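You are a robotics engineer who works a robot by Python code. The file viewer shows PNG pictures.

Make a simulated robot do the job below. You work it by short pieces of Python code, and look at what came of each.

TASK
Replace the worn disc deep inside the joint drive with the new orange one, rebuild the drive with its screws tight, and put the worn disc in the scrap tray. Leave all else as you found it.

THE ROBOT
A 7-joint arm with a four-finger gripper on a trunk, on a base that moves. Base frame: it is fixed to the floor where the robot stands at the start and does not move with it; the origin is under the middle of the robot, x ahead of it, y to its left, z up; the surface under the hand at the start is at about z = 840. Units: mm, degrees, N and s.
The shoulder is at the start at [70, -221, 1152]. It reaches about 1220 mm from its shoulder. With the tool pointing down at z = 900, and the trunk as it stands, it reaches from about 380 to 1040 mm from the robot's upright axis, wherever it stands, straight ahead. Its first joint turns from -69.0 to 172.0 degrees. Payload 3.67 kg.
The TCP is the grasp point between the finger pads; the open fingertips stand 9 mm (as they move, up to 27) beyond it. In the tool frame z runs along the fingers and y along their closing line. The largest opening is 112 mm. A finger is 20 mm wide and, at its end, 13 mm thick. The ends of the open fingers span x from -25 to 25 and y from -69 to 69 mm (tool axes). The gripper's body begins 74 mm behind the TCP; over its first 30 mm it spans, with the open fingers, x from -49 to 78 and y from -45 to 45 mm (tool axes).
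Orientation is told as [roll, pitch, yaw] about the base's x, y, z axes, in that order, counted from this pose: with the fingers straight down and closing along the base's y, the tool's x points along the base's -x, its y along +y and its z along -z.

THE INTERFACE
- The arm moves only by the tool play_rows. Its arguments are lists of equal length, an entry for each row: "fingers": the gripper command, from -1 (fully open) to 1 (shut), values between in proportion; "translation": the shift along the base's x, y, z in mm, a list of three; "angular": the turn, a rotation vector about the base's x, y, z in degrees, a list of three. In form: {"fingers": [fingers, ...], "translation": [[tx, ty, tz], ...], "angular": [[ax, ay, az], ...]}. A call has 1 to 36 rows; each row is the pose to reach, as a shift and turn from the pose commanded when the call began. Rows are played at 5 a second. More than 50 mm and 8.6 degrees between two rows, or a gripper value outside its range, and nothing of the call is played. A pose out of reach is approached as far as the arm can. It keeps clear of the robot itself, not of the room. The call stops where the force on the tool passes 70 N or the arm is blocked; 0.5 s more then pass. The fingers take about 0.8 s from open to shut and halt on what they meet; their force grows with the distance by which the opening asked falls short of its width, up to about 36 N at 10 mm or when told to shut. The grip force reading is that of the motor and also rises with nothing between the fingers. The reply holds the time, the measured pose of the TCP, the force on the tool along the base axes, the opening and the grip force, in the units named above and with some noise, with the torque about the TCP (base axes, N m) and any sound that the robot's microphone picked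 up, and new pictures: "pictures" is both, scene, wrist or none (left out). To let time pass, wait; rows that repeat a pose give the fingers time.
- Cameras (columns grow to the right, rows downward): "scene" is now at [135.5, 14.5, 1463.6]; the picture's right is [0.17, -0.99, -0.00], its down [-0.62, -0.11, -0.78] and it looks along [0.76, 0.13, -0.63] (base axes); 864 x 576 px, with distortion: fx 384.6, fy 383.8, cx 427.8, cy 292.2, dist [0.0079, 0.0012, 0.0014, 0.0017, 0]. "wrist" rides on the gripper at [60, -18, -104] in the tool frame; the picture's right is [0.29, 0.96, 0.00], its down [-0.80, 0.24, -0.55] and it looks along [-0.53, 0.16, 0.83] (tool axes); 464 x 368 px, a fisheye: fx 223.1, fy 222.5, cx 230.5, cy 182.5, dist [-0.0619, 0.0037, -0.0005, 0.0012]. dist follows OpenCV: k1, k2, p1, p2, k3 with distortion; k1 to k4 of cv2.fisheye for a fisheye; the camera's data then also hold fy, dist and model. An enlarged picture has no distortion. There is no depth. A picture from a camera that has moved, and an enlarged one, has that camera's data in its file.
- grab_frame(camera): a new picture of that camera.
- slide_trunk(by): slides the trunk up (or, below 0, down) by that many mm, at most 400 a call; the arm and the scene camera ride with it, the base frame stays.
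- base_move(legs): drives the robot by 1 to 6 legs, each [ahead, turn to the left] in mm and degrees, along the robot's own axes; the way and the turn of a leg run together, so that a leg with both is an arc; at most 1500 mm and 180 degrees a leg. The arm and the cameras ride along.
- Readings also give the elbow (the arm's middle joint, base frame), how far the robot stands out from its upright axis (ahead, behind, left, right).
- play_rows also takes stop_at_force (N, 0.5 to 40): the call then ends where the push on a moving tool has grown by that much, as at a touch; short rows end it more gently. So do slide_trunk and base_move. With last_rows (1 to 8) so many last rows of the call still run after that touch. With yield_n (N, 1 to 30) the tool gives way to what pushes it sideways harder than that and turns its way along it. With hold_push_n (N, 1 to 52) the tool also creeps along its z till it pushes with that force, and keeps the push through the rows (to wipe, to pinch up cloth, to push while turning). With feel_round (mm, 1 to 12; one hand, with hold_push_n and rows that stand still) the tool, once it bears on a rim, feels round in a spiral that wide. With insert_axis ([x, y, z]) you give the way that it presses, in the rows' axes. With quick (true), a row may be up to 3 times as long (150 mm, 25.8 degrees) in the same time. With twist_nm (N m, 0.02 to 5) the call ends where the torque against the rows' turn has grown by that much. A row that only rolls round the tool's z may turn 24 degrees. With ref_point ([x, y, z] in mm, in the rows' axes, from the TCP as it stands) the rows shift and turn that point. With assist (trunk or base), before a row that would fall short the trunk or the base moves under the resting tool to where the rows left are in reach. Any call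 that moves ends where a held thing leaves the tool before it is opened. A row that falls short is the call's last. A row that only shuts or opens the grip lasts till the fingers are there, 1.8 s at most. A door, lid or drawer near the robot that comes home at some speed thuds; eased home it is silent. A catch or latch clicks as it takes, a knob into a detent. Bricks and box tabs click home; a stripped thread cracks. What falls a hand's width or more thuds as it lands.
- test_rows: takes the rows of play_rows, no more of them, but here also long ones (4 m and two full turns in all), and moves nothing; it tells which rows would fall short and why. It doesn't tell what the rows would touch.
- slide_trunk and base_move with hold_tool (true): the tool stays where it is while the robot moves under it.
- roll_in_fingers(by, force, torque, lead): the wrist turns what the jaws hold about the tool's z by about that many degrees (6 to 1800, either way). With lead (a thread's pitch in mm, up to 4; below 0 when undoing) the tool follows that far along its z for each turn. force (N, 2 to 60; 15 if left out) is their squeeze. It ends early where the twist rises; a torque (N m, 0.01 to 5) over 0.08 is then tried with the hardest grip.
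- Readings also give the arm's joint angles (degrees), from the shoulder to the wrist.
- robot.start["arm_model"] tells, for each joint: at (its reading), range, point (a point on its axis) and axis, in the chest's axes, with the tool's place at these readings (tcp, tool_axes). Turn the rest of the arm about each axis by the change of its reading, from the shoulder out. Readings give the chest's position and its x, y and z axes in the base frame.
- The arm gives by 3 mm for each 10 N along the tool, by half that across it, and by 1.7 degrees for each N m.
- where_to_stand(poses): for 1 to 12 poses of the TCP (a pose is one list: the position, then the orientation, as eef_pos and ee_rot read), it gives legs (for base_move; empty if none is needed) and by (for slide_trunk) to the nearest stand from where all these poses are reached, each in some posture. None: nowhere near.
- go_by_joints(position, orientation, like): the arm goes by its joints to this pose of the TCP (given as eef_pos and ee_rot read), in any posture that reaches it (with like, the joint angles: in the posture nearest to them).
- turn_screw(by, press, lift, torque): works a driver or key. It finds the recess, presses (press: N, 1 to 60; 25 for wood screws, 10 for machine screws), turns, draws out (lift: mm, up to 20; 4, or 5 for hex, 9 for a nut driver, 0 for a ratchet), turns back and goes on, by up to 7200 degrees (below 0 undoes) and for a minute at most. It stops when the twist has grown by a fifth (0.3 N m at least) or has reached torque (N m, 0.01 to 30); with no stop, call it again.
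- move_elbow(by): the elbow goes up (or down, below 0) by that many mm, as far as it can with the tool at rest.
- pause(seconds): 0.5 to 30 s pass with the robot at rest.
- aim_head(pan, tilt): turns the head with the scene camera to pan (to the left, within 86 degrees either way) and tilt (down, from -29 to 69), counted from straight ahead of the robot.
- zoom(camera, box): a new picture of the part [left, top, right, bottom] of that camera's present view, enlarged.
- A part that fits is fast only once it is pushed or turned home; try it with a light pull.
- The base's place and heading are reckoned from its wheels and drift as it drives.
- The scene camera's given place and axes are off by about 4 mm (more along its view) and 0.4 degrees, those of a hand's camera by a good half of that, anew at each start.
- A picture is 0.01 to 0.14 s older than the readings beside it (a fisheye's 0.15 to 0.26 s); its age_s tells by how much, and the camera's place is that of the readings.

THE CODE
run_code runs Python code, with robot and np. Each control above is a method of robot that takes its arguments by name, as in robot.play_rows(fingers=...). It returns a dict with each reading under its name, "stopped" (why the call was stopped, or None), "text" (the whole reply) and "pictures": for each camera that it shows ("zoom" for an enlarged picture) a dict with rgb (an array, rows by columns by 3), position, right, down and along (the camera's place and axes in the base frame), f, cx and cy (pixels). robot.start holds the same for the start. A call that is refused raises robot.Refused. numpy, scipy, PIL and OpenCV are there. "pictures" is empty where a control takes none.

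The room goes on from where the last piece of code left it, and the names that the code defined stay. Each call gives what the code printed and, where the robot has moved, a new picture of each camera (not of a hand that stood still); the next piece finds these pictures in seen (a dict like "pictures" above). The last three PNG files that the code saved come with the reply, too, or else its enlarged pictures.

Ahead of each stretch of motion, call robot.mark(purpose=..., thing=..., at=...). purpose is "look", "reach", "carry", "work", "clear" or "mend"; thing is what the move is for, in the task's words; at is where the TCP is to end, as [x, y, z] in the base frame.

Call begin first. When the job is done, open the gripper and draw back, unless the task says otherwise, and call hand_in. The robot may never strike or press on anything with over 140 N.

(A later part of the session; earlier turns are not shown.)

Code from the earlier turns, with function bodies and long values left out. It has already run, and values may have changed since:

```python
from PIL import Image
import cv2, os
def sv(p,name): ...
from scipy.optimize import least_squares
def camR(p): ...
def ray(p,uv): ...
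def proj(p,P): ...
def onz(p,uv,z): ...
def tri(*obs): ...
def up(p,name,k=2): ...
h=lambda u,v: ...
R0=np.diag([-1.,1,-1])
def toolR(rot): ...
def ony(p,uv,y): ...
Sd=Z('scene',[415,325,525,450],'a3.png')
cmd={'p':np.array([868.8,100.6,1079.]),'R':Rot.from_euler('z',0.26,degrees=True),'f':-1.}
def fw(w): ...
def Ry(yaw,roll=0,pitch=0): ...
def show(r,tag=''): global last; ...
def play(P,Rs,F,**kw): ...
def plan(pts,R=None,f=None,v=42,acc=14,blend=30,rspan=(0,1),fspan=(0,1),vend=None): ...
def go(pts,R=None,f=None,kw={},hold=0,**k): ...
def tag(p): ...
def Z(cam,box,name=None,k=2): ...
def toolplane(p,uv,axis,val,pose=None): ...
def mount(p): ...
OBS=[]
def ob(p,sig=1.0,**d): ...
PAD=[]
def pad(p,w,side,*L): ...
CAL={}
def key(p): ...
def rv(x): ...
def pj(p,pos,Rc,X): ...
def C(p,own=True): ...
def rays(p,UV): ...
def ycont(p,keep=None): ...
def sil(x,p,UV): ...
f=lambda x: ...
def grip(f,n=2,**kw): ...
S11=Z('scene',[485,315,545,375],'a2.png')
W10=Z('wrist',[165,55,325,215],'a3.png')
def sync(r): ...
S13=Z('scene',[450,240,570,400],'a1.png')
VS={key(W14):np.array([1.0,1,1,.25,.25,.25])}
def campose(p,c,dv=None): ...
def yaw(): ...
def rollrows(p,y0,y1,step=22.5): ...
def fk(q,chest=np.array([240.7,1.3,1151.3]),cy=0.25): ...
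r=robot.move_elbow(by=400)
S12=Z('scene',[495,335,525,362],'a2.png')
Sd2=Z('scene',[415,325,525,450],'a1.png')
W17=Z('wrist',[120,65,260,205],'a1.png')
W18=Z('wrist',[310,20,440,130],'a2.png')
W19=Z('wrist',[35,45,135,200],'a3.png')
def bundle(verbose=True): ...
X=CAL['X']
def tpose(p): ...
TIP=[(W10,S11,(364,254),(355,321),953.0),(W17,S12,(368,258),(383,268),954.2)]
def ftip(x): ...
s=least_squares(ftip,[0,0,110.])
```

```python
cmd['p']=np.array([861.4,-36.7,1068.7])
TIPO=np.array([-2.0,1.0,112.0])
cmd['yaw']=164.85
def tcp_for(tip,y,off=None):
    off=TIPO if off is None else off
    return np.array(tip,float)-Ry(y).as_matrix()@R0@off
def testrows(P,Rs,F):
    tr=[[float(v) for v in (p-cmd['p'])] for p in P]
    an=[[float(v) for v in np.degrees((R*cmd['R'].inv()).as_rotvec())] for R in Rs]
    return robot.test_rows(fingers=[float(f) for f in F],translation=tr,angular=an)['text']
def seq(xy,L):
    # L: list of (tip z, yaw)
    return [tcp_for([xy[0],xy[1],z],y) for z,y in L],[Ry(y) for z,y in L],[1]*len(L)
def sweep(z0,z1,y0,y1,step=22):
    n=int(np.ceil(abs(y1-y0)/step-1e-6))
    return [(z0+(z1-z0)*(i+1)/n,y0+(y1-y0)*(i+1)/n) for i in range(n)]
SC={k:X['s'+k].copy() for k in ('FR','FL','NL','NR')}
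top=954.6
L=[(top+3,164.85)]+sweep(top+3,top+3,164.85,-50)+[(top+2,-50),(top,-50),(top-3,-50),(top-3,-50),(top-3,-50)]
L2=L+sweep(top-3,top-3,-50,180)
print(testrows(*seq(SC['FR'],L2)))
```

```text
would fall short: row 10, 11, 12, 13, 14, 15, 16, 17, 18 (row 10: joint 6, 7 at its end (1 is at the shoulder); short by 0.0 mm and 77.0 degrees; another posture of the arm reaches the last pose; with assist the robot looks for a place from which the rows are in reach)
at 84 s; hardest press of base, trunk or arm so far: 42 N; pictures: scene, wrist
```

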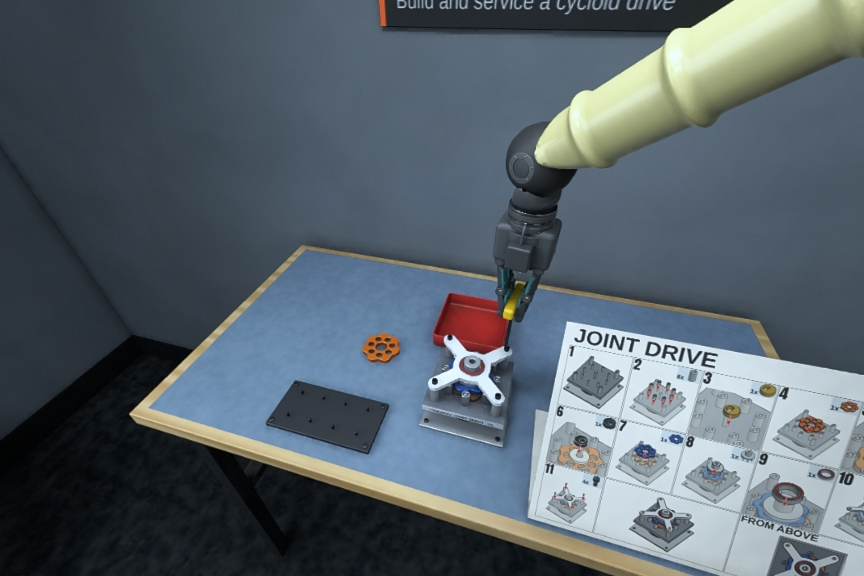

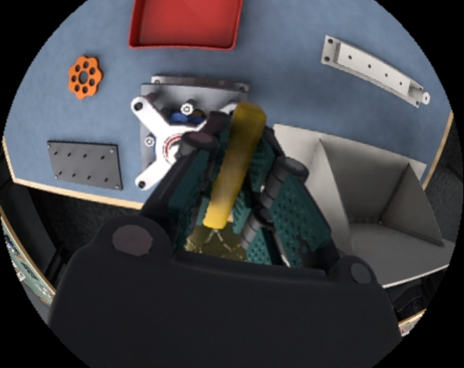

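```python
def relrows(P,Rs):
    tr=[[float(v) for v in (p-cmd['p'])] for p in P];an=[];prev=np.zeros(3)
    for R in Rs:
        v=np.degrees((R*cmd['R'].inv()).as_rotvec());n=np.linalg.norm(v)
        c=[v]+([v*(1-360/n),v*(1+360/n)] if n>1e-6 else [])
        v=min(c,key=lambda u:np.linalg.norm(u-prev));prev=v;an.append([float(a) for a in v])
    return tr,an
def testrows(P,Rs,F):
    tr,an=relrows(P,Rs)
    return robot.test_rows(fingers=[float(f) for f in F],translation=tr,angular=an)['text']
def play(P,Rs,F,check=True,**kw):
    tr,an=relrows(P,Rs)
    if check:
        t=testrows(P,Rs,F)
        if 'every row is in reach' not in t: raise RuntimeError(t)
    r=robot.play_rows(fingers=[float(f) for f in F],translation=tr,angular=an,**kw)
    cmd['p']=np.array(P[-1],float);cmd['R']=Rs[-1];cmd['f']=F[-1]
    if r['stopped']: sync(r)
    show(r); return r
print(testrows(*seq(SC['FR'],L2)))
for y in (-70,-90,-110): print(y,testrows(*seq(SC['FR'],sweep(top+3,top+3,164.85,y))))
```

```text
every row is in reach
-70 every row is in reach
-90 every row is in reach
-110 every row is in reach
at 84 s; hardest press of base, trunk or arm so far: 42 N; pictures: scene, wrist
```

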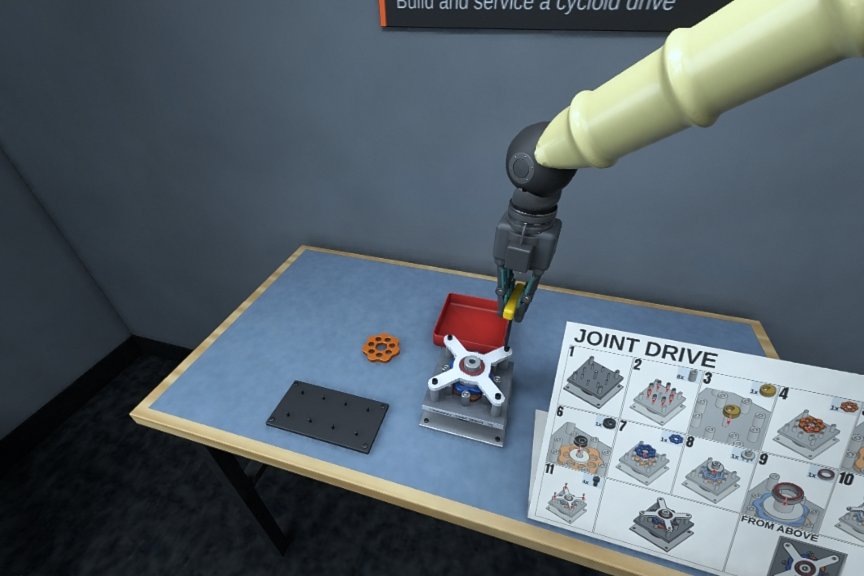

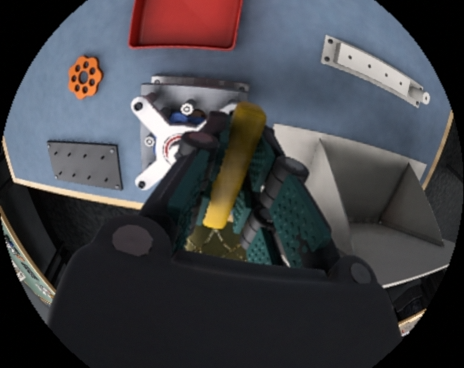

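```python
robot.mark(purpose='work',thing='far right screw',at=[float(v) for v in tcp_for([*SC['FR'][:2],top-3],-50)])
r=play(*seq(SC['FR'],L));print(r['elbow'])
S12=Z('scene',[495,335,525,362],'a2.png')
```

```text
t 87.0 cmd [ 858.66  -37.27 1063.6 ] [  0.   0. -50.] err [1.24 0.17 1.3 ] rot [0.0, -0.2, -49.9] F [-0.4, 0.0, 2.8] M [0.03, 0.03, 0.02] w 15.6 g 36.2 q [160.4, -11.7, 13.7, 115.9, 8.7, -42.5, 60.6]  
   | mean force: [0.0, -0.56, 3.06]
   | joints allow a turn about the tool's z of: [10.0, -300.0]
   | hardest press of base, trunk or arm so far: 42 N
[516.9, -105.8, 1616.7]
at 87 s; hardest press of base, trunk or arm so far: 42 N; pictures: scene, wrist, a2.png
```

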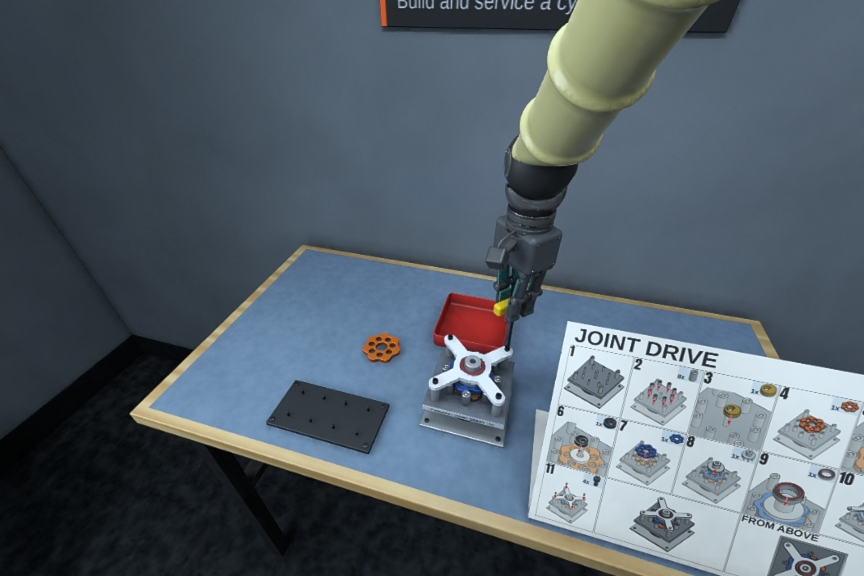

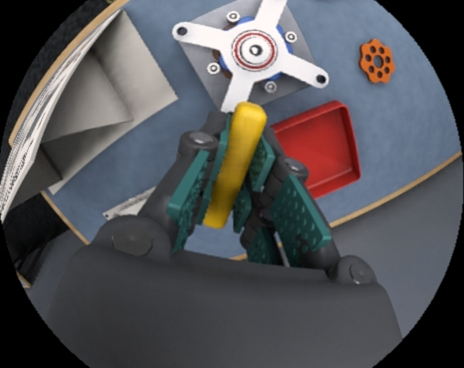

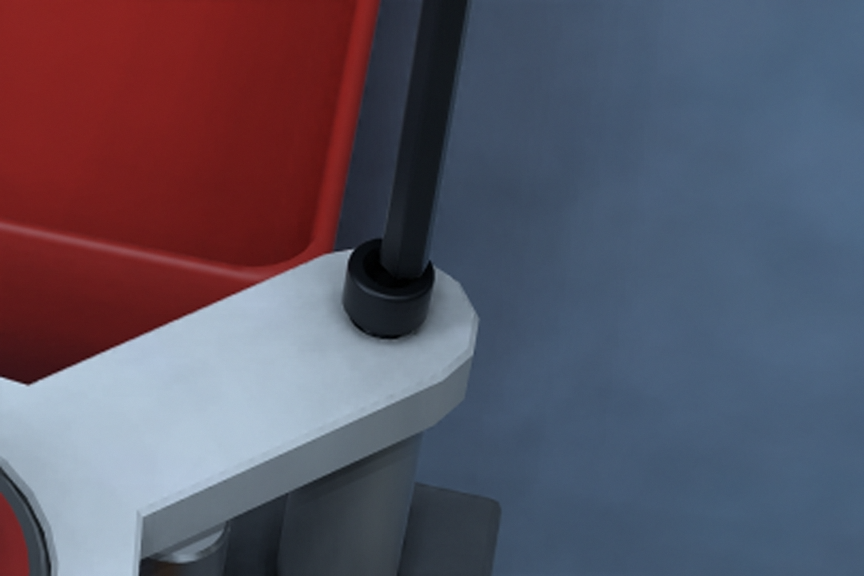

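```python
TIPO=np.array([-2.5,1.2,112.0])
xy=SC['FR'][:2]+[-0.7,1.35]; top=952.6
r=play(*seq(xy,[(top+0.3,-50),(top-1.5,-50),(top-3.5,-50),(top-4.5,-50),(top-4.5,-50),(top-4.5,-50)]))
S12=Z('scene',[495,335,525,362],'a2.png')
```

```text
t 88.3 cmd [ 857.48  -35.66 1060.1 ] [  0.   0. -50.] err [ 1.02 -1.14  1.6 ] rot [0.1, -0.4, -50.0] F [1.2, -1.9, 4.8] M [-0.13, -0.22, -0.02] w 15.6 g 36.0 q [159.8, -10.0, 15.2, 116.2, 5.3, -41.5, 63.9]  
   | mean force: [1.99, -0.56, 3.91]
   | joints allow a turn about the tool's z of: [20.0, -300.0]
   | hardest press of base, trunk or arm so far: 42 N
at 88 s; hardest press of base, trunk or arm so far: 42 N; pictures: scene, wrist, a2.png
```

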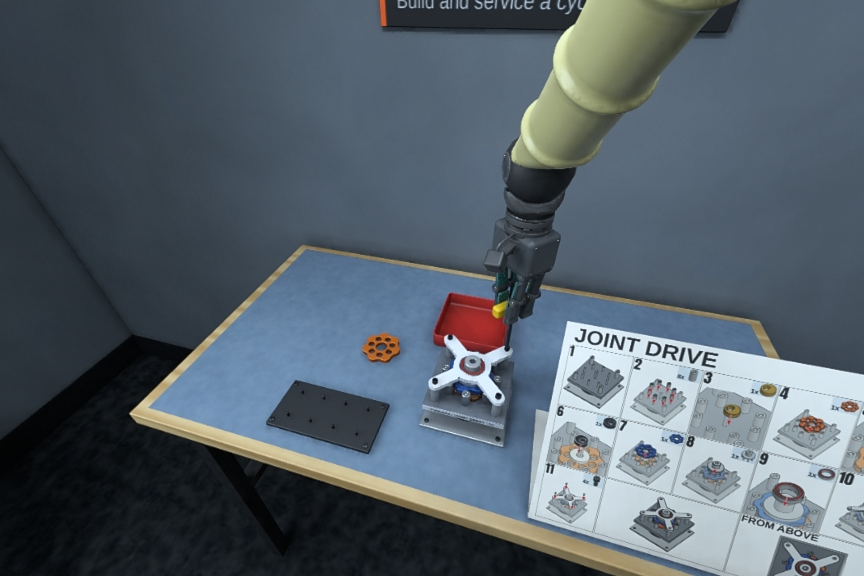

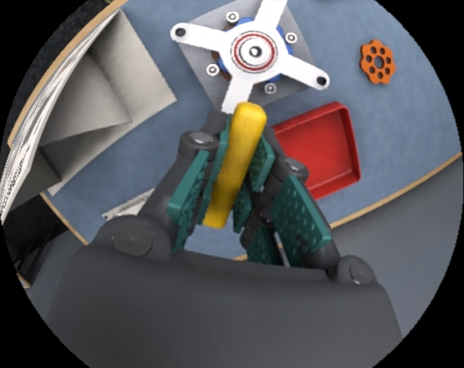

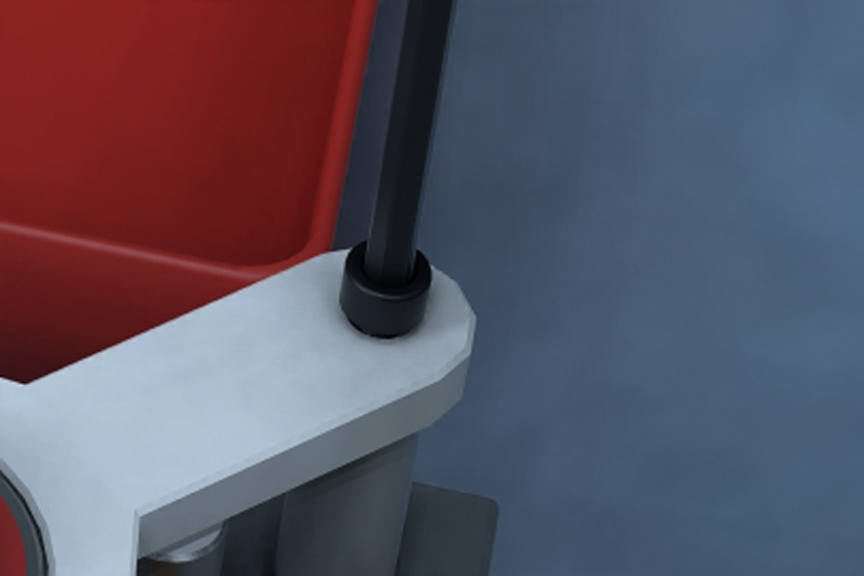

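```python
xy=xy+[0.9,-0.3]
L=sweep(top-4.2,top-3.7,-50,165)+[(top-3.7,165)]*2
r=play(*seq(xy,L));print(r['elbow'])
S12=Z('scene',[495,335,525,362],'a2.png')
```

```text
t 91.2 cmd [ 863.63  -36.6  1060.9 ] [  0.   0. 165.] err [ 0.77 -1.6   1.4 ] rot [0.3, -0.1, 165.0] F [-0.4, -1.6, 2.3] M [-0.21, 0.13, -0.02] w 15.6 g 35.1 q [135.1, 27.3, 52.2, 115.2, -56.8, -65.0, -98.0]  
   | mean force: [-1.48, -1.99, 3.1]
   | joints allow a turn about the tool's z of: [240.0, -80.0]
   | hardest press of base, trunk or arm so far: 42 N
[666.8, -430.6, 1471.8]
at 91 s; hardest press of base, trunk or arm so far: 42 N; pictures: scene, wrist, a2.png
```

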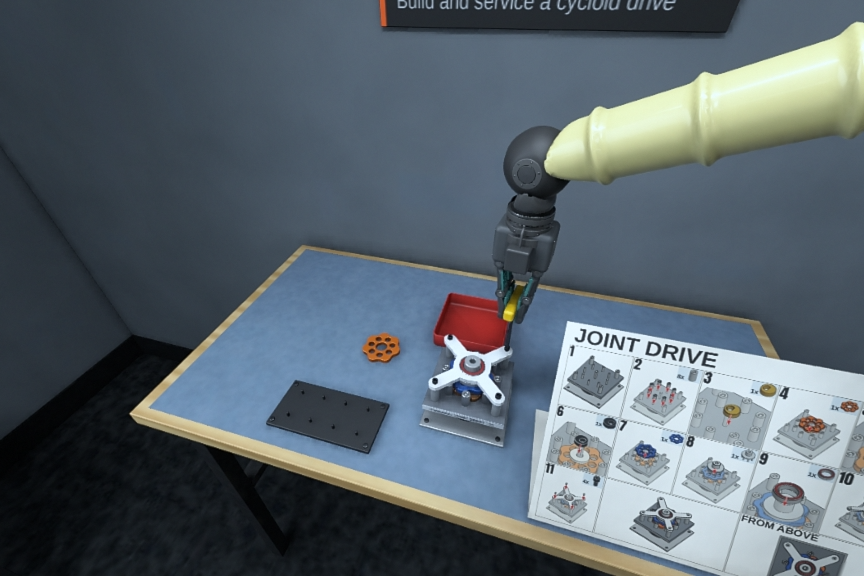

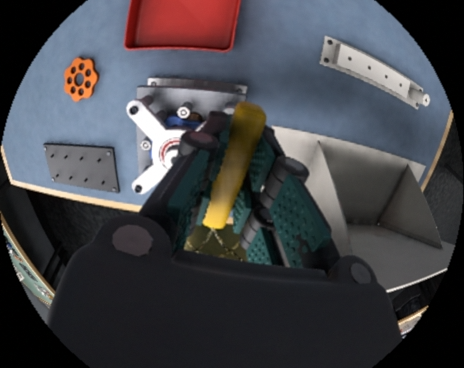

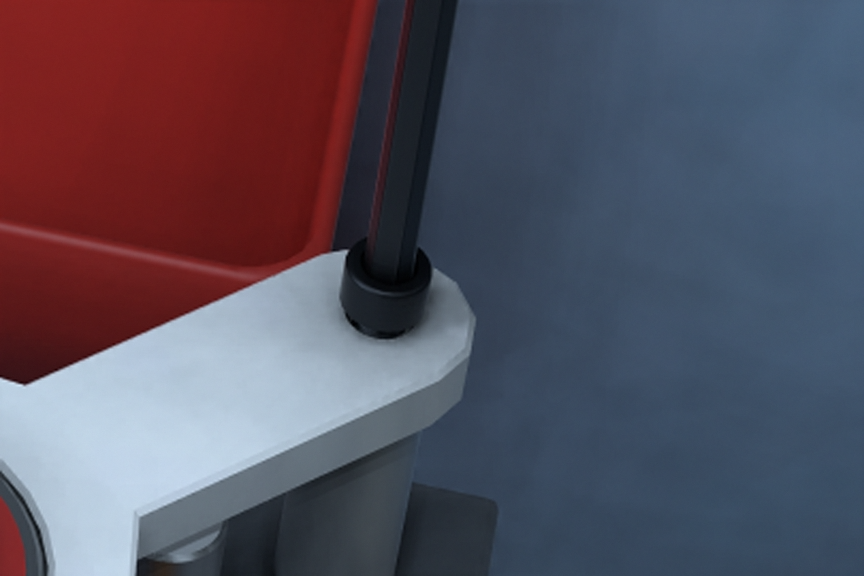

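```python
ST={'xy':xy.copy(),'top':top+0.6,'yaw':165.,'slope':np.array([-0.9,-1.3])/215}
def sq(L):
    return [tcp_for([*(ST['xy']+(y+50)*ST['slope']),z],y) for z,y in L],[Ry(y) for z,y in L],[1]*len(L)
def reseat(y0,y1,t):
    return [(t+0.5,y0),(t+3,y0)]+sweep(t+3,t+2,y0,y1)+[(t+0.5,y1),(t-2,y1),(t-4.2,y1)]
Y0,Y1=-21.,165.
def seated(r):
    return r['contact_force'][2]<8.5 and r['elbow'][2]>1400
def undo_strokes(n,finish=False):
    for i in range(n):
        t=ST['top'];L=sweep(t-4.2,t-3.7,ST['yaw'],Y1);ST['top']=t=t+(Y1-ST['yaw']-6)/360
        if finish and i==n-1:
            r=play(*sq(L+[(t+0.5,Y1),(t+4,Y1)]));ST['yaw']=Y1;return r
        r=play(*sq(L+reseat(Y1,Y0,t)));ST['yaw']=Y0
        if not seated(r): print('NOT SEATED');return r
    return r
r=play(*sq(reseat(165,Y0,ST['top'])));ST['yaw']=Y0;print(r['elbow'])
if seated(r): r=undo_strokes(2)
S12=Z('scene',[495,335,525,362],'a2.png');print(ST)
```

```text
t 94.2 cmd [ 858.02  -37.51 1061.  ] [  0.   0. -21.] err [-0.42 -0.29  0.5 ] rot [0.0, -0.1, -21.0] F [-0.8, 0.5, 2.9] M [-0.06, 0.05, 0.01] w 15.6 g 35.6 q [157.7, -3.1, 19.7, 116.2, -7.1, -41.9, 45.9]  
   | joints allow a turn about the tool's z of: [50.0, -270.0]
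   | hardest press of base, trunk or arm so far: 42 N
[539.0, -181.2, 1616.6]
 t 99.2 cmd [ 858.02  -37.51 1061.5 ] [  0.   0. -21.] err [-0.12 -0.39  0.5 ] rot [0.2, 0.2, -20.9] F [-0.6, 1.1, 3.9] M [0.08, 0.07, -0.03] w 15.6 g 35.9 q [157.4, -2.6, 19.9, 116.0, -7.5, -42.3, 46.1]  
   | joints allow a turn about the tool's z of: [50.0, -270.0]
   | hardest press of base, trunk or arm so far: 42 N
 t 104.1 cmd [ 858.02  -37.51 1062.  ] [  0.   0. -21.] err [0.58 0.41 1.3 ] rot [0.2, 0.3, -20.9] F [-1.5, 0.9, 5.2] M [0.05, 0.12, 0.03] w 15.6 g 35.7 q [157.4, -2.1, 20.2, 116.1, -8.2, -42.3, 46.6]  
   | joints allow a turn about the tool's z of: [60.0, -270.0]
   | hardest press of base, trunk or arm so far: 42 N
{'xy': array([860.91, -37.11]), 'top': 954.2, 'yaw': -21.0, 'slope': array([-0.  , -0.01])}
at 104 s; hardest press of base, trunk or arm so far: 42 N; pictures: scene, wrist, a2.png
```

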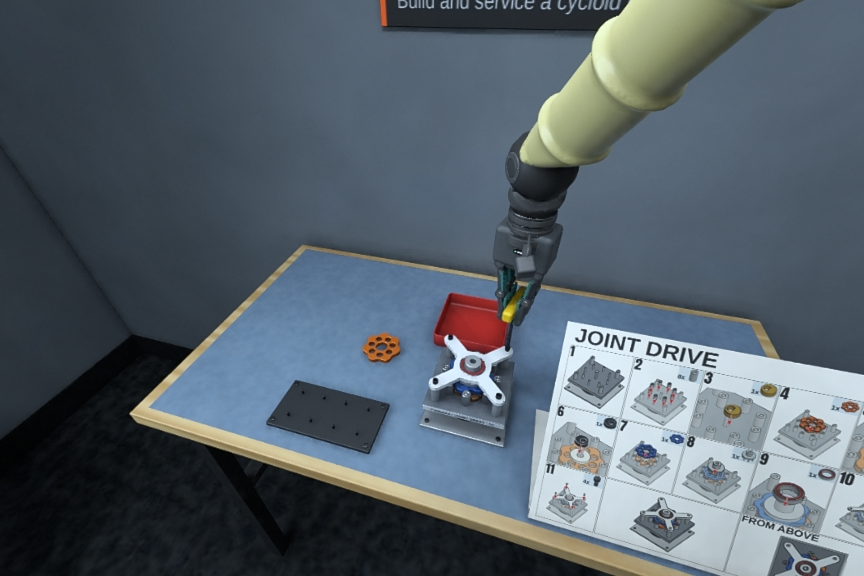

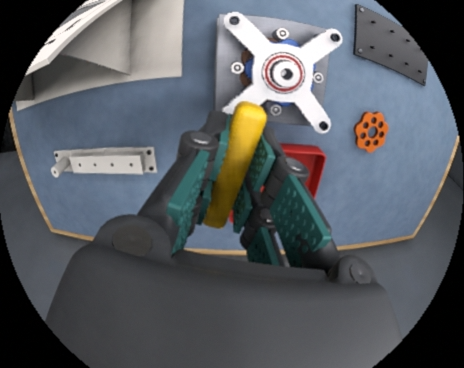

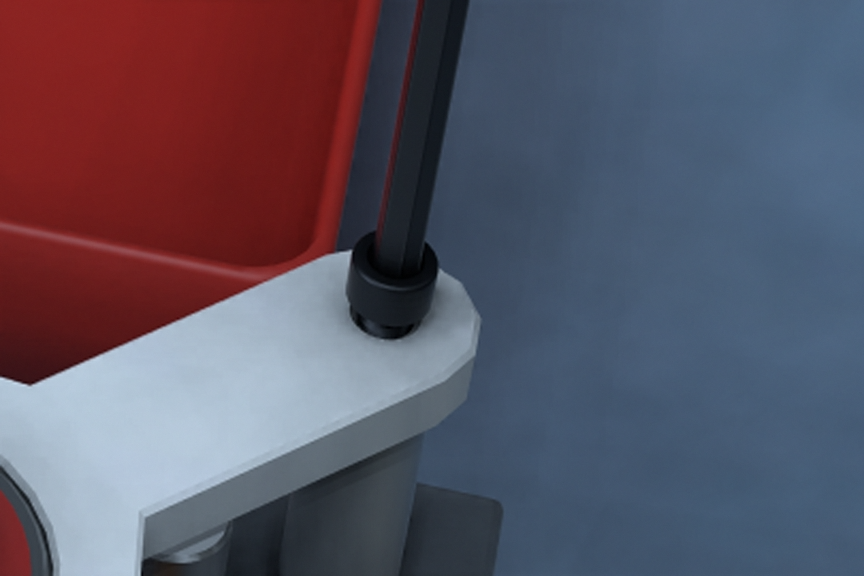

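```python
def headpic(k,zc=955):
    c=C(Z('scene',[400,300,540,420]))
    s=robot.grab_frame(camera='scene')['pictures']['scene'];s['cam']='scene';tag(s)
    u,v=proj(C(s),np.r_[SC[k][:2],zc])[0]
    return Z('scene',[round(u)-12,round(v)-8,round(u)+12,round(v)+8])
def montage(ps,name,crop=(282,100,582,476)):
    ims=[p['rgb'][crop[1]:crop[3],crop[0]:crop[2]] for p in ps]
    im=np.hstack(ims).astype(float);im=(255*(im/255)**0.6).astype(np.uint8).copy()
    for y in range(0,im.shape[0],50): im[y,::6]=(255,255,0)
    Image.fromarray(im).save(name)
HP=[headpic('FR')]
for i in range(3):
    r=undo_strokes(1);HP.append(headpic('FR'))
    if not seated(r):break
montage(HP,'a1.png');print(ST)
```

```text
t 109.0 cmd [ 858.02  -37.51 1062.5 ] [  0.   0. -21.] err [0.38 0.31 1.3 ] rot [0.2, 0.2, -21.0] F [-0.4, 0.9, 5.1] M [0.06, 0.03, -0.02] w 15.6 g 35.7 q [157.5, -2.1, 20.2, 116.1, -8.2, -42.3, 46.8]  
   | joints allow a turn about the tool's z of: [60.0, -270.0]
   | hardest press of base, trunk or arm so far: 42 N
 t 113.8 cmd [ 858.02  -37.51 1063.  ] [  0.   0. -21.] err [1.08 0.31 4.3 ] rot [0.2, -0.4, -21.2] F [0.5, -1.0, 11.5] M [-0.08, -0.15, 0.01] w 15.6 g 36.0 q [157.7, -1.9, 20.5, 116.0, -9.1, -42.4, 47.8]  
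   | joints allow a turn about the tool's z of: [60.0, -270.0]
   | hardest press of base, trunk or arm so far: 42 N
NOT SEATED
{'xy': array([860.91, -37.11]), 'top': 955.2, 'yaw': -21.0, 'slope': array([-0.  , -0.01])}
at 114 s; hardest press of base, trunk or arm so far: 42 N; pictures: scene, wrist, a1.png
```

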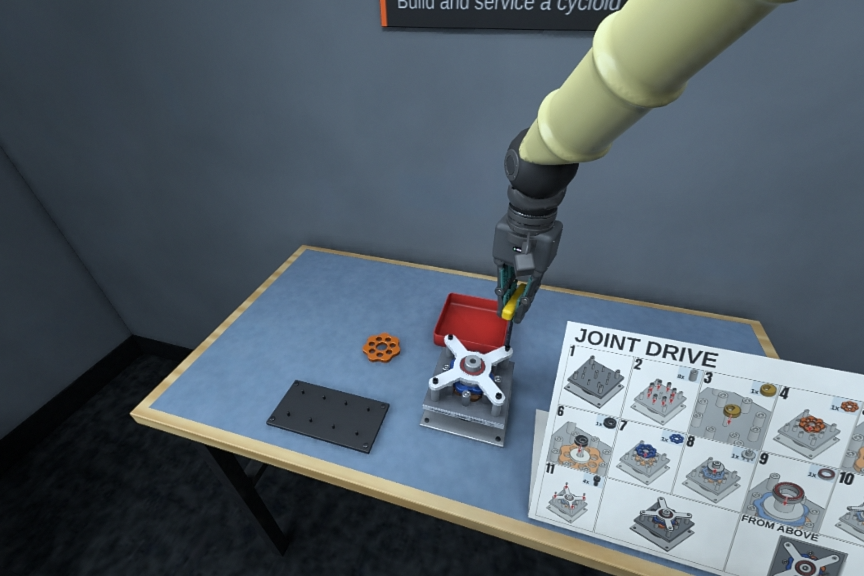

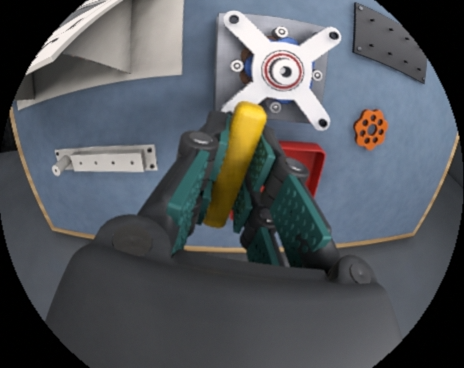

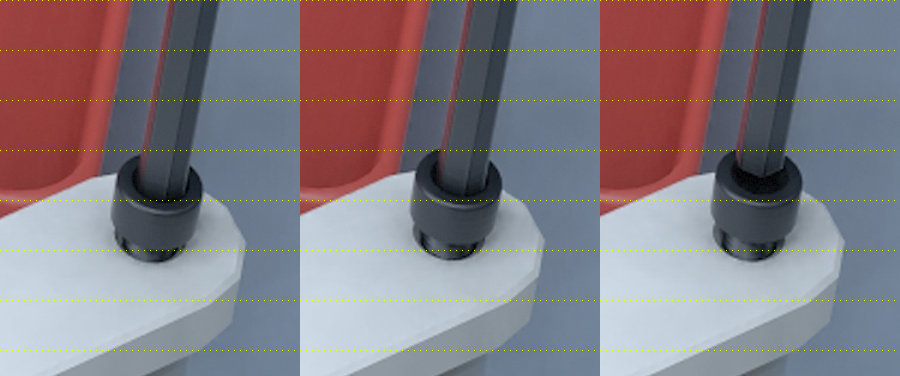

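```python
def warp_local(p,k,z0=947,size=360,scale=18):
    # virtual view centred on the screw seat, same scale for any zoom picture
    c=C(p);u,v=proj(c,np.r_[SC[k][:2],z0+4])[0]
    dist=(np.r_[SC[k][:2],z0]-c['position'])@c['along'];s=scale/(p['f']/dist)
    M=np.array([[s,0,size/2-s*u],[0,s,size/2-s*v]])
    im=cv2.warpAffine(p['rgb'],M,(size,size),flags=cv2.INTER_CUBIC).astype(float)
    im=(255*(im/255)**0.55).astype(np.uint8)
    for y in range(0,size,30): im[y,::8]=(255,255,0)
    return im
Image.fromarray(np.hstack([warp_local(p,'FR') for p in [S11]+HP])).save('a1.png')
```

```text
at 114 s; hardest press of base, trunk or arm so far: 42 N; pictures: a1.png
```

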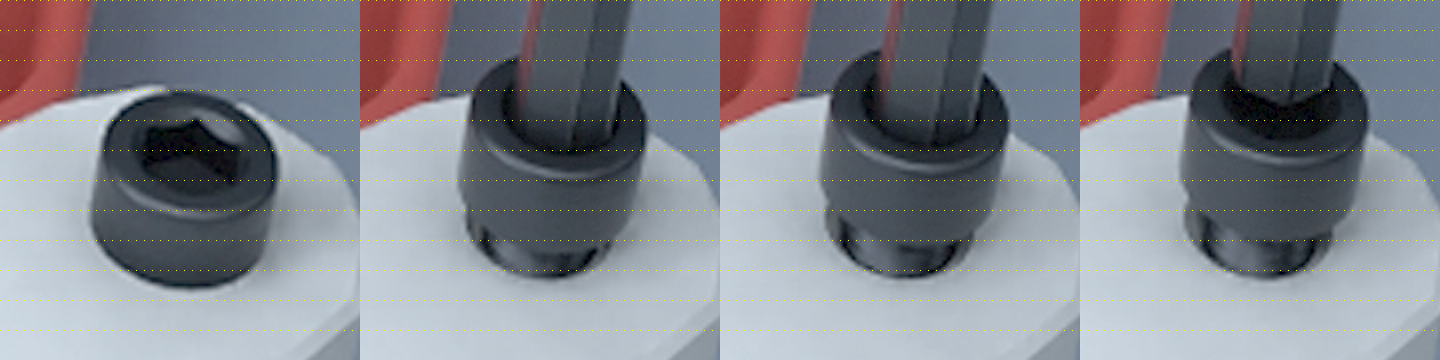

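```python
t=ST['top']=955.4
r=play(*sq([(t-1,Y0),(t+1,Y0)]))
p1=headpic('FR');W20=Z('wrist',[165,75,325,255],'a2.png')
Image.fromarray(np.hstack([warp_local(p,'FR') for p in [HP[1],HP[2],p1]])).save('a1.png')
```

```text
t 114.4 cmd [ 858.02  -37.51 1068.4 ] [  0.   0. -21.] err [ 0.98  0.31 -0.9 ] rot [0.0, 0.0, -20.9] F [-0.2, 0.0, 0.4] M [0.0, 0.03, 0.0] w 15.6 g 35.9 q [157.7, -1.8, 20.6, 115.9, -9.0, -42.9, 47.6]  
   | joints allow a turn about the tool's z of: [60.0, -270.0]
   | hardest press of base, trunk or arm so far: 42 N
at 114 s; hardest press of base, trunk or arm so far: 42 N; pictures: scene, wrist, a2.png, a1.png
```

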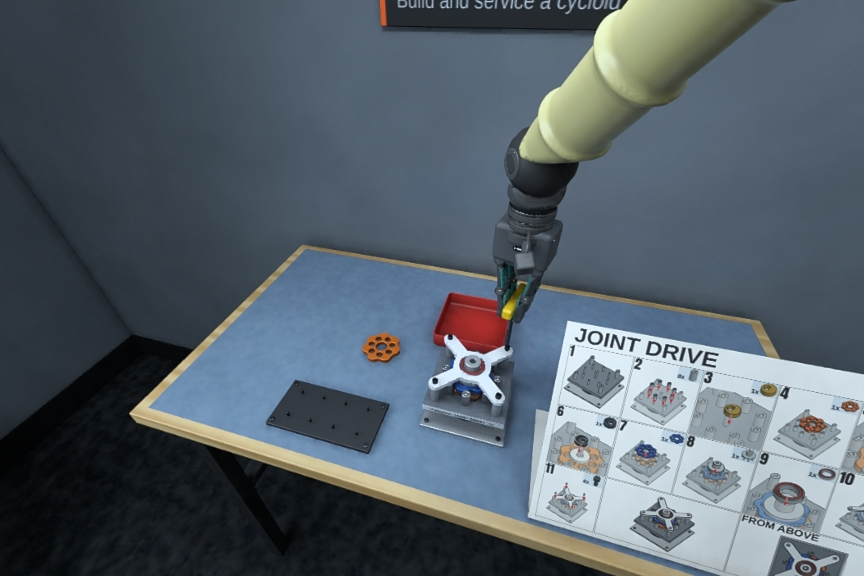

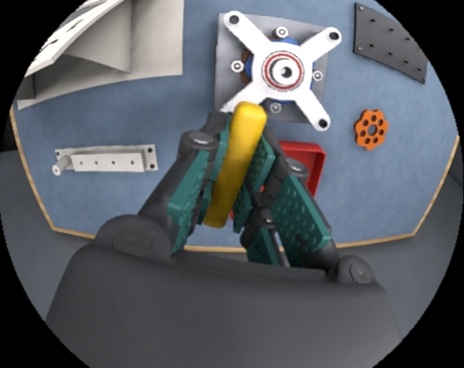

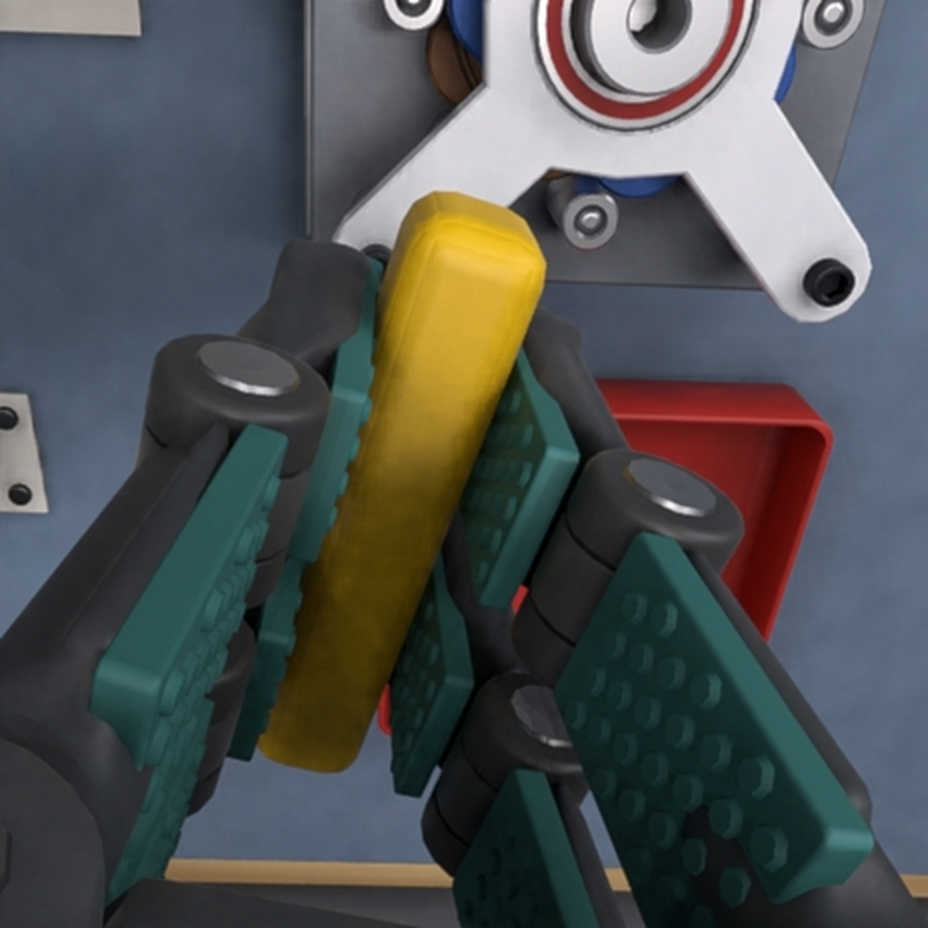

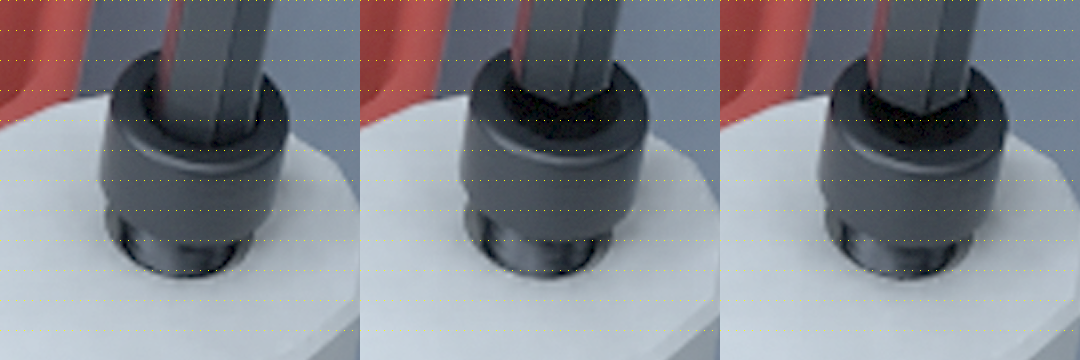

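```python
def wz(P,half=12,name=None):
    s=robot.grab_frame(camera='wrist')['pictures']['wrist'];s['cam']='wrist';tag(s)
    u,v=proj(C(s),P)[0]
    return Z('wrist',[max(0,u-half),max(0,v-half),min(464,u+half),min(368,v+half)],name)
def topview(p,c,z,half=10,scale=20,gamma=0.6):
    # picture up = +x, left = +y
    n=int(2*half*scale);g=(np.arange(n)-(n-1)/2)/scale
    Xg,Yg=np.meshgrid(-g,-g,indexing='ij')
    P=np.c_[c[0]+Xg.ravel(),c[1]+Yg.ravel(),np.full(n*n,z)]
    uv=proj(p,P).astype(np.float32)
    im=cv2.remap(p['rgb'],uv[:,0].reshape(n,n),uv[:,1].reshape(n,n),cv2.INTER_CUBIC)
    return (255*(im/255.)**gamma).astype(np.uint8)
ims=[]
for k in ('FL','NL','NR'):
    p=wz(SC[k],14);q=headpic(k)
    a=topview(C(p),SC[k],953,gamma=0.45);b=topview(C(q),SC[k],953,gamma=0.45)
    for im in (a,b): im[200,::4]=(255,255,0);im[::4,200]=(255,255,0)
    ims.append(np.vstack([a,b]))
Image.fromarray(np.hstack(ims)).save('a1.png')
```

```text
at 114 s; hardest press of base, trunk or arm so far: 42 N; pictures: a1.png
```

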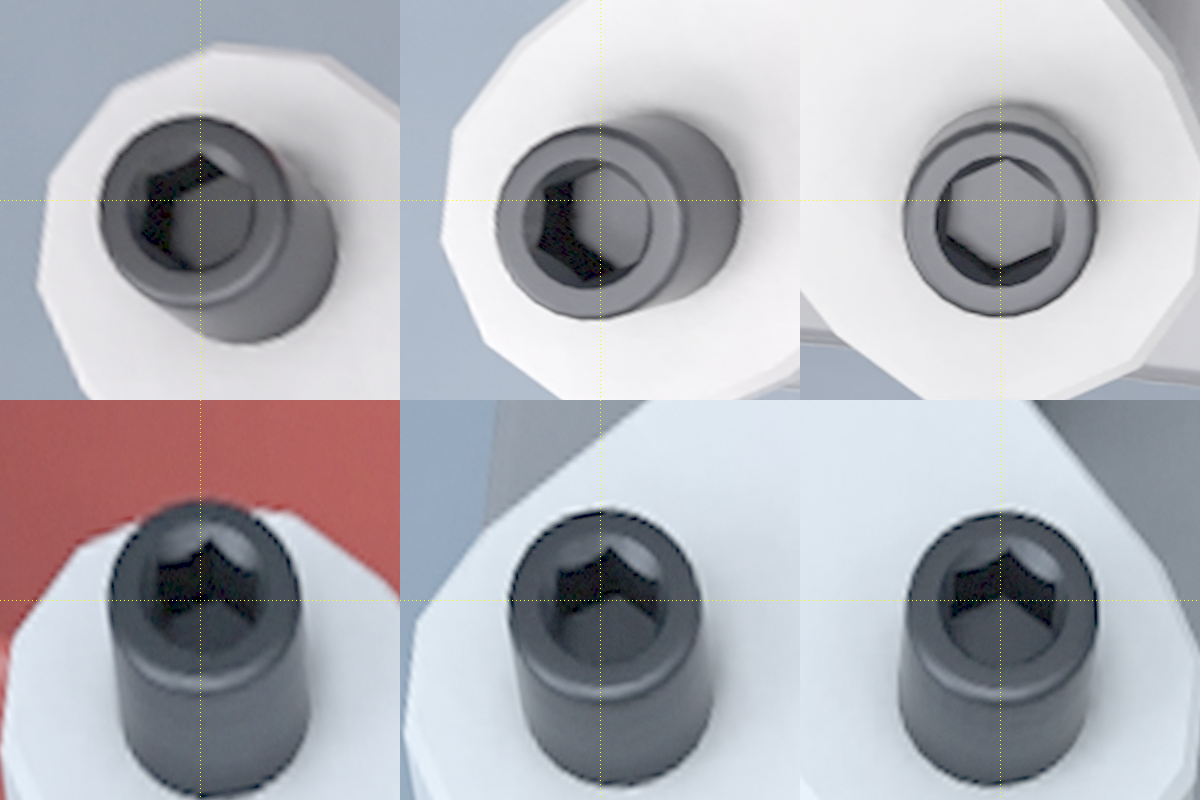

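```python
def toscrew(k,y,top,corr,via=None,clear=12):
    ST['xy']=SC[k][:2]+corr;ST['top']=top;ST['yaw']=y
    tgt=sq([(top+1.5,y)])[0][0]
    robot.mark(purpose='work',thing={'FR':'far right','FL':'far left','NL':'near left','NR':'near right'}[k]+' screw',at=[float(v) for v in tgt-[0,0,5.5]])
    zt=max(cmd['p'][2],tgt[2])+clear
    pts=[np.r_[cmd['p'][:2],zt]]+([np.r_[via,zt]] if via is not None else [])+[np.r_[tgt[:2],zt],tgt]
    P,Rs,F=plan(pts,Ry(y),v=30,acc=9,blend=9,rspan=(0.05,0.9))
    return P,Rs,F
P,Rs,F=toscrew('FL',-30,950.8,[-0.4,1.05],clear=9)
r=play(P,Rs,F)
p1=headpic('FL')
Image.fromarray(warp_local(p1,'FL')).save('a1.png')
```

```text
t 116.5 cmd [ 869.1    66.31 1064.3 ] [  0.   0. -30.] err [-0.2   0.09 -0.5 ] rot [-0.1, 0.1, -29.9] F [-0.6, 0.8, -0.7] M [-0.01, 0.0, -0.03] w 15.6 g 36.1 q [155.9, -10.7, 25.3, 108.9, -1.8, -45.0, 58.6]  
   | joints allow a turn about the tool's z of: [20.0, -280.0]
   | hardest press of base, trunk or arm so far: 42 N
at 116 s; hardest press of base, trunk or arm so far: 42 N; pictures: scene, wrist, a1.png
```

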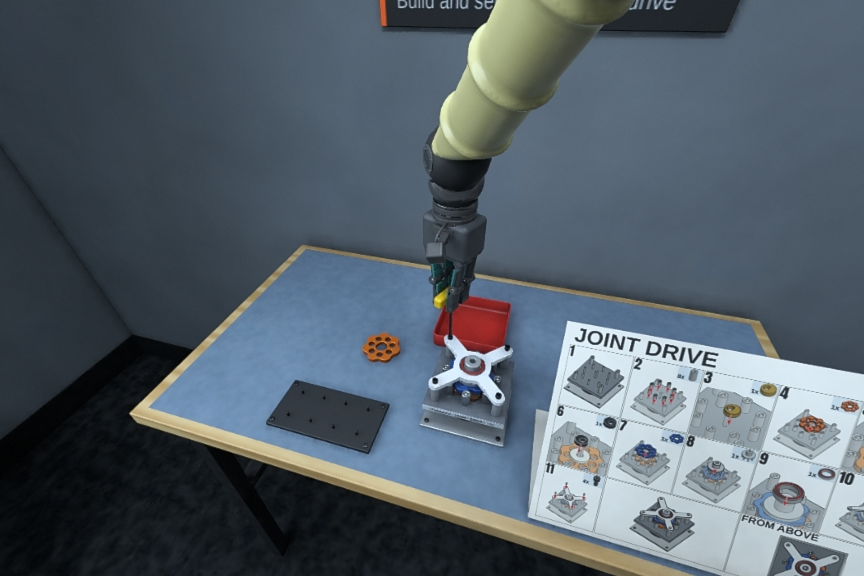

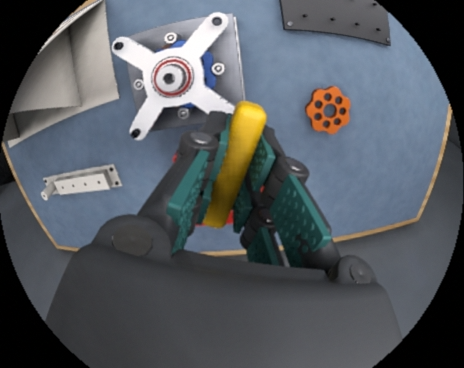

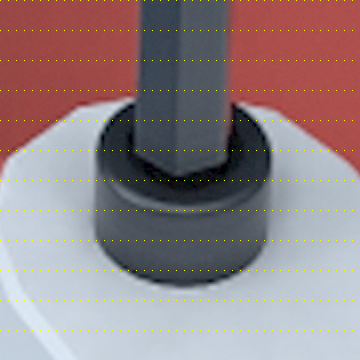

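```python
t=ST['top']
r=play(*sq([(t-1,-30),(t-3.5,-30),(t-5.2,-30),(t-5.2,-26),(t-5.2,-22),(t-5.2,-18)]));ST['yaw']=-18
if r['contact_force'][2]<12:
    r=play(*sq([(t-5.2,-15),(t-5.2,-12)]));ST['yaw']=-12
p1=headpic('FL')
Image.fromarray(warp_local(p1,'FL')).save('a1.png')
```

```text
t 118.1 cmd [ 869.07   65.66 1057.6 ] [  0.   0. -18.] err [ 0.73 -0.36  1.7 ] rot [-0.1, -0.1, -18.2] F [-0.5, -0.7, 7.6] M [-0.04, 0.05, -0.02] w 15.6 g 35.5 q [154.5, -8.7, 26.9, 108.9, -6.1, -44.8, 50.6]  
   | joints allow a turn about the tool's z of: [30.0, -270.0]
   | hardest press of base, trunk or arm so far: 42 N
 t 118.8 cmd [ 869.09   65.34 1057.6 ] [  0.   0. -12.] err [ 0.61 -0.24  1.7 ] rot [-0.2, 0.0, -12.3] F [0.3, -0.9, 5.0] M [-0.09, 0.04, 0.04] w 15.6 g 36.0 q [154.0, -7.5, 27.8, 109.0, -8.3, -45.0, 46.6]  
   | joints allow a turn about the tool's z of: [30.0, -260.0]
   | hardest press of base, trunk or arm so far: 42 N
at 119 s; hardest press of base, trunk or arm so far: 42 N; pictures: scene, wrist, a1.png
```

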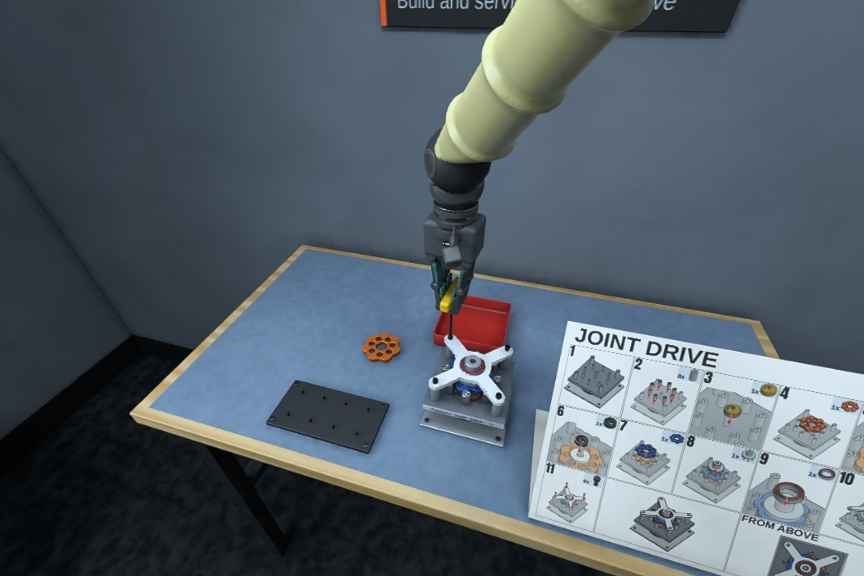

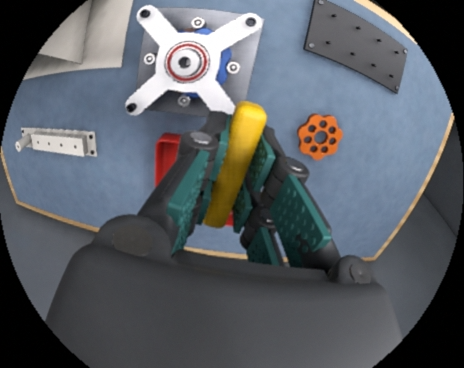

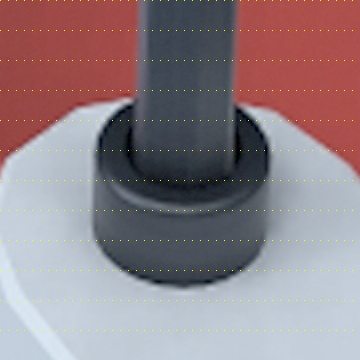

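```python
r=play(*sq([(t-5.2,-8),(t-5.2,-4)]));ST['yaw']=-4
if abs(r['moment'][2])<0.15:
    r=play(*sq([(t-5.2,0),(t-5.2,4),(t-5.2,8)]));ST['yaw']=8
p1=headpic('FL')
Image.fromarray(warp_local(p1,'FL')).save('a1.png')
```

```text
t 119.6 cmd [ 869.18   64.92 1057.6 ] [ 0.  0. -4.] err [ 1.12 -0.32  2.5 ] rot [0.3, 0.4, -4.0] F [-2.2, 0.8, 4.4] M [0.1, 0.22, -0.01] w 15.6 g 35.5 q [152.9, -5.5, 29.1, 108.9, -11.2, -45.5, 40.6]  
   | joints allow a turn about the tool's z of: [40.0, -260.0]
   | hardest press of base, trunk or arm so far: 42 N
 t 120.6 cmd [ 869.4    64.33 1057.6 ] [0. 0. 8.] err [ 0.   -1.13  2.1 ] rot [0.1, 0.0, 7.7] F [-1.3, -0.1, 4.3] M [0.03, 0.07, 0.0] w 15.6 g 35.6 q [151.5, -3.1, 31.3, 109.1, -16.7, -45.9, 33.6]  
   | joints allow a turn about the tool's z of: [60.0, -240.0]
   | hardest press of base, trunk or arm so far: 42 N
at 121 s; hardest press of base, trunk or arm so far: 42 N; pictures: scene, wrist, a1.png
```

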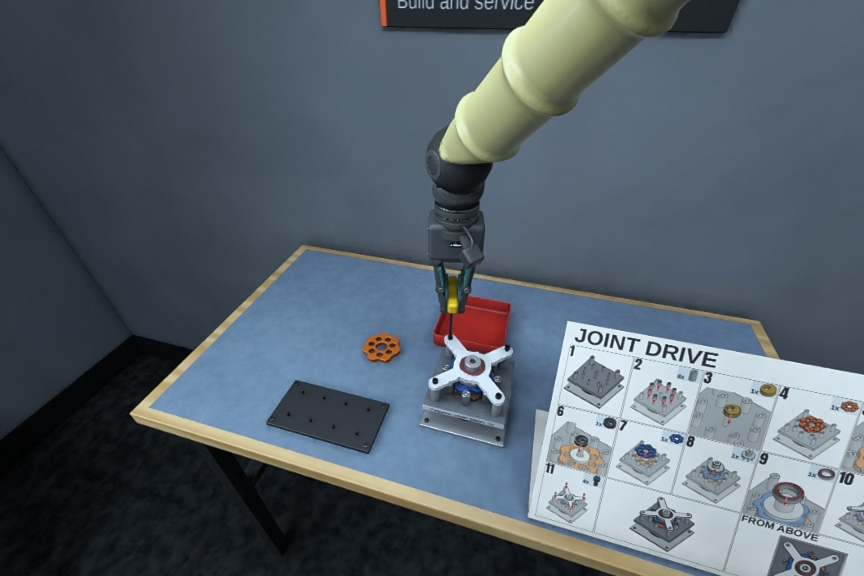

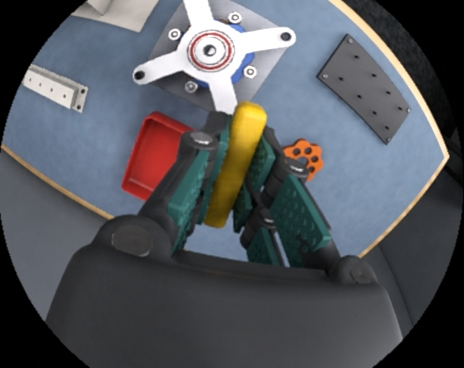

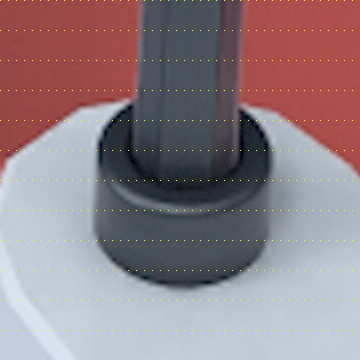

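```python
ST['xy']=ST['xy']+[-0.4,0];ST['top']=950.6+0.08
HP=[p1]
for i in range(2):
    r=undo_strokes(1);HP.append(headpic('FL'))
    if not seated(r):break
Image.fromarray(np.hstack([warp_local(p,'FL') for p in HP])).save('a1.png');print(ST)
```

```text
t 125.2 cmd [ 868.66   65.82 1058.9 ] [  0.   0. -21.] err [0.34 0.18 1.5 ] rot [0.1, 0.3, -21.1] F [-0.8, 0.4, 4.7] M [0.06, 0.11, 0.04] w 15.6 g 35.9 q [154.5, -8.5, 26.8, 109.0, -5.8, -44.7, 53.1]  
   | joints allow a turn about the tool's z of: [30.0, -270.0]
   | hardest press of base, trunk or arm so far: 42 N
 t 130.2 cmd [ 868.66   65.82 1059.4 ] [  0.   0. -21.] err [ 1.04 -1.12  2.4 ] rot [0.0, 0.3, -20.9] F [-0.6, 1.8, 5.9] M [0.02, 0.08, -0.02] w 15.6 g 35.8 q [154.3, -8.2, 27.2, 108.9, -6.6, -44.9, 53.8]  
   | joints allow a turn about the tool's z of: [30.0, -270.0]
   | hardest press of base, trunk or arm so far: 42 N
{'xy': array([871.55,  66.22]), 'top': 951.5994444444445, 'yaw': -21.0, 'slope': array([-0.  , -0.01])}
at 130 s; hardest press of base, trunk or arm so far: 42 N; pictures: scene, wrist, a1.png
```

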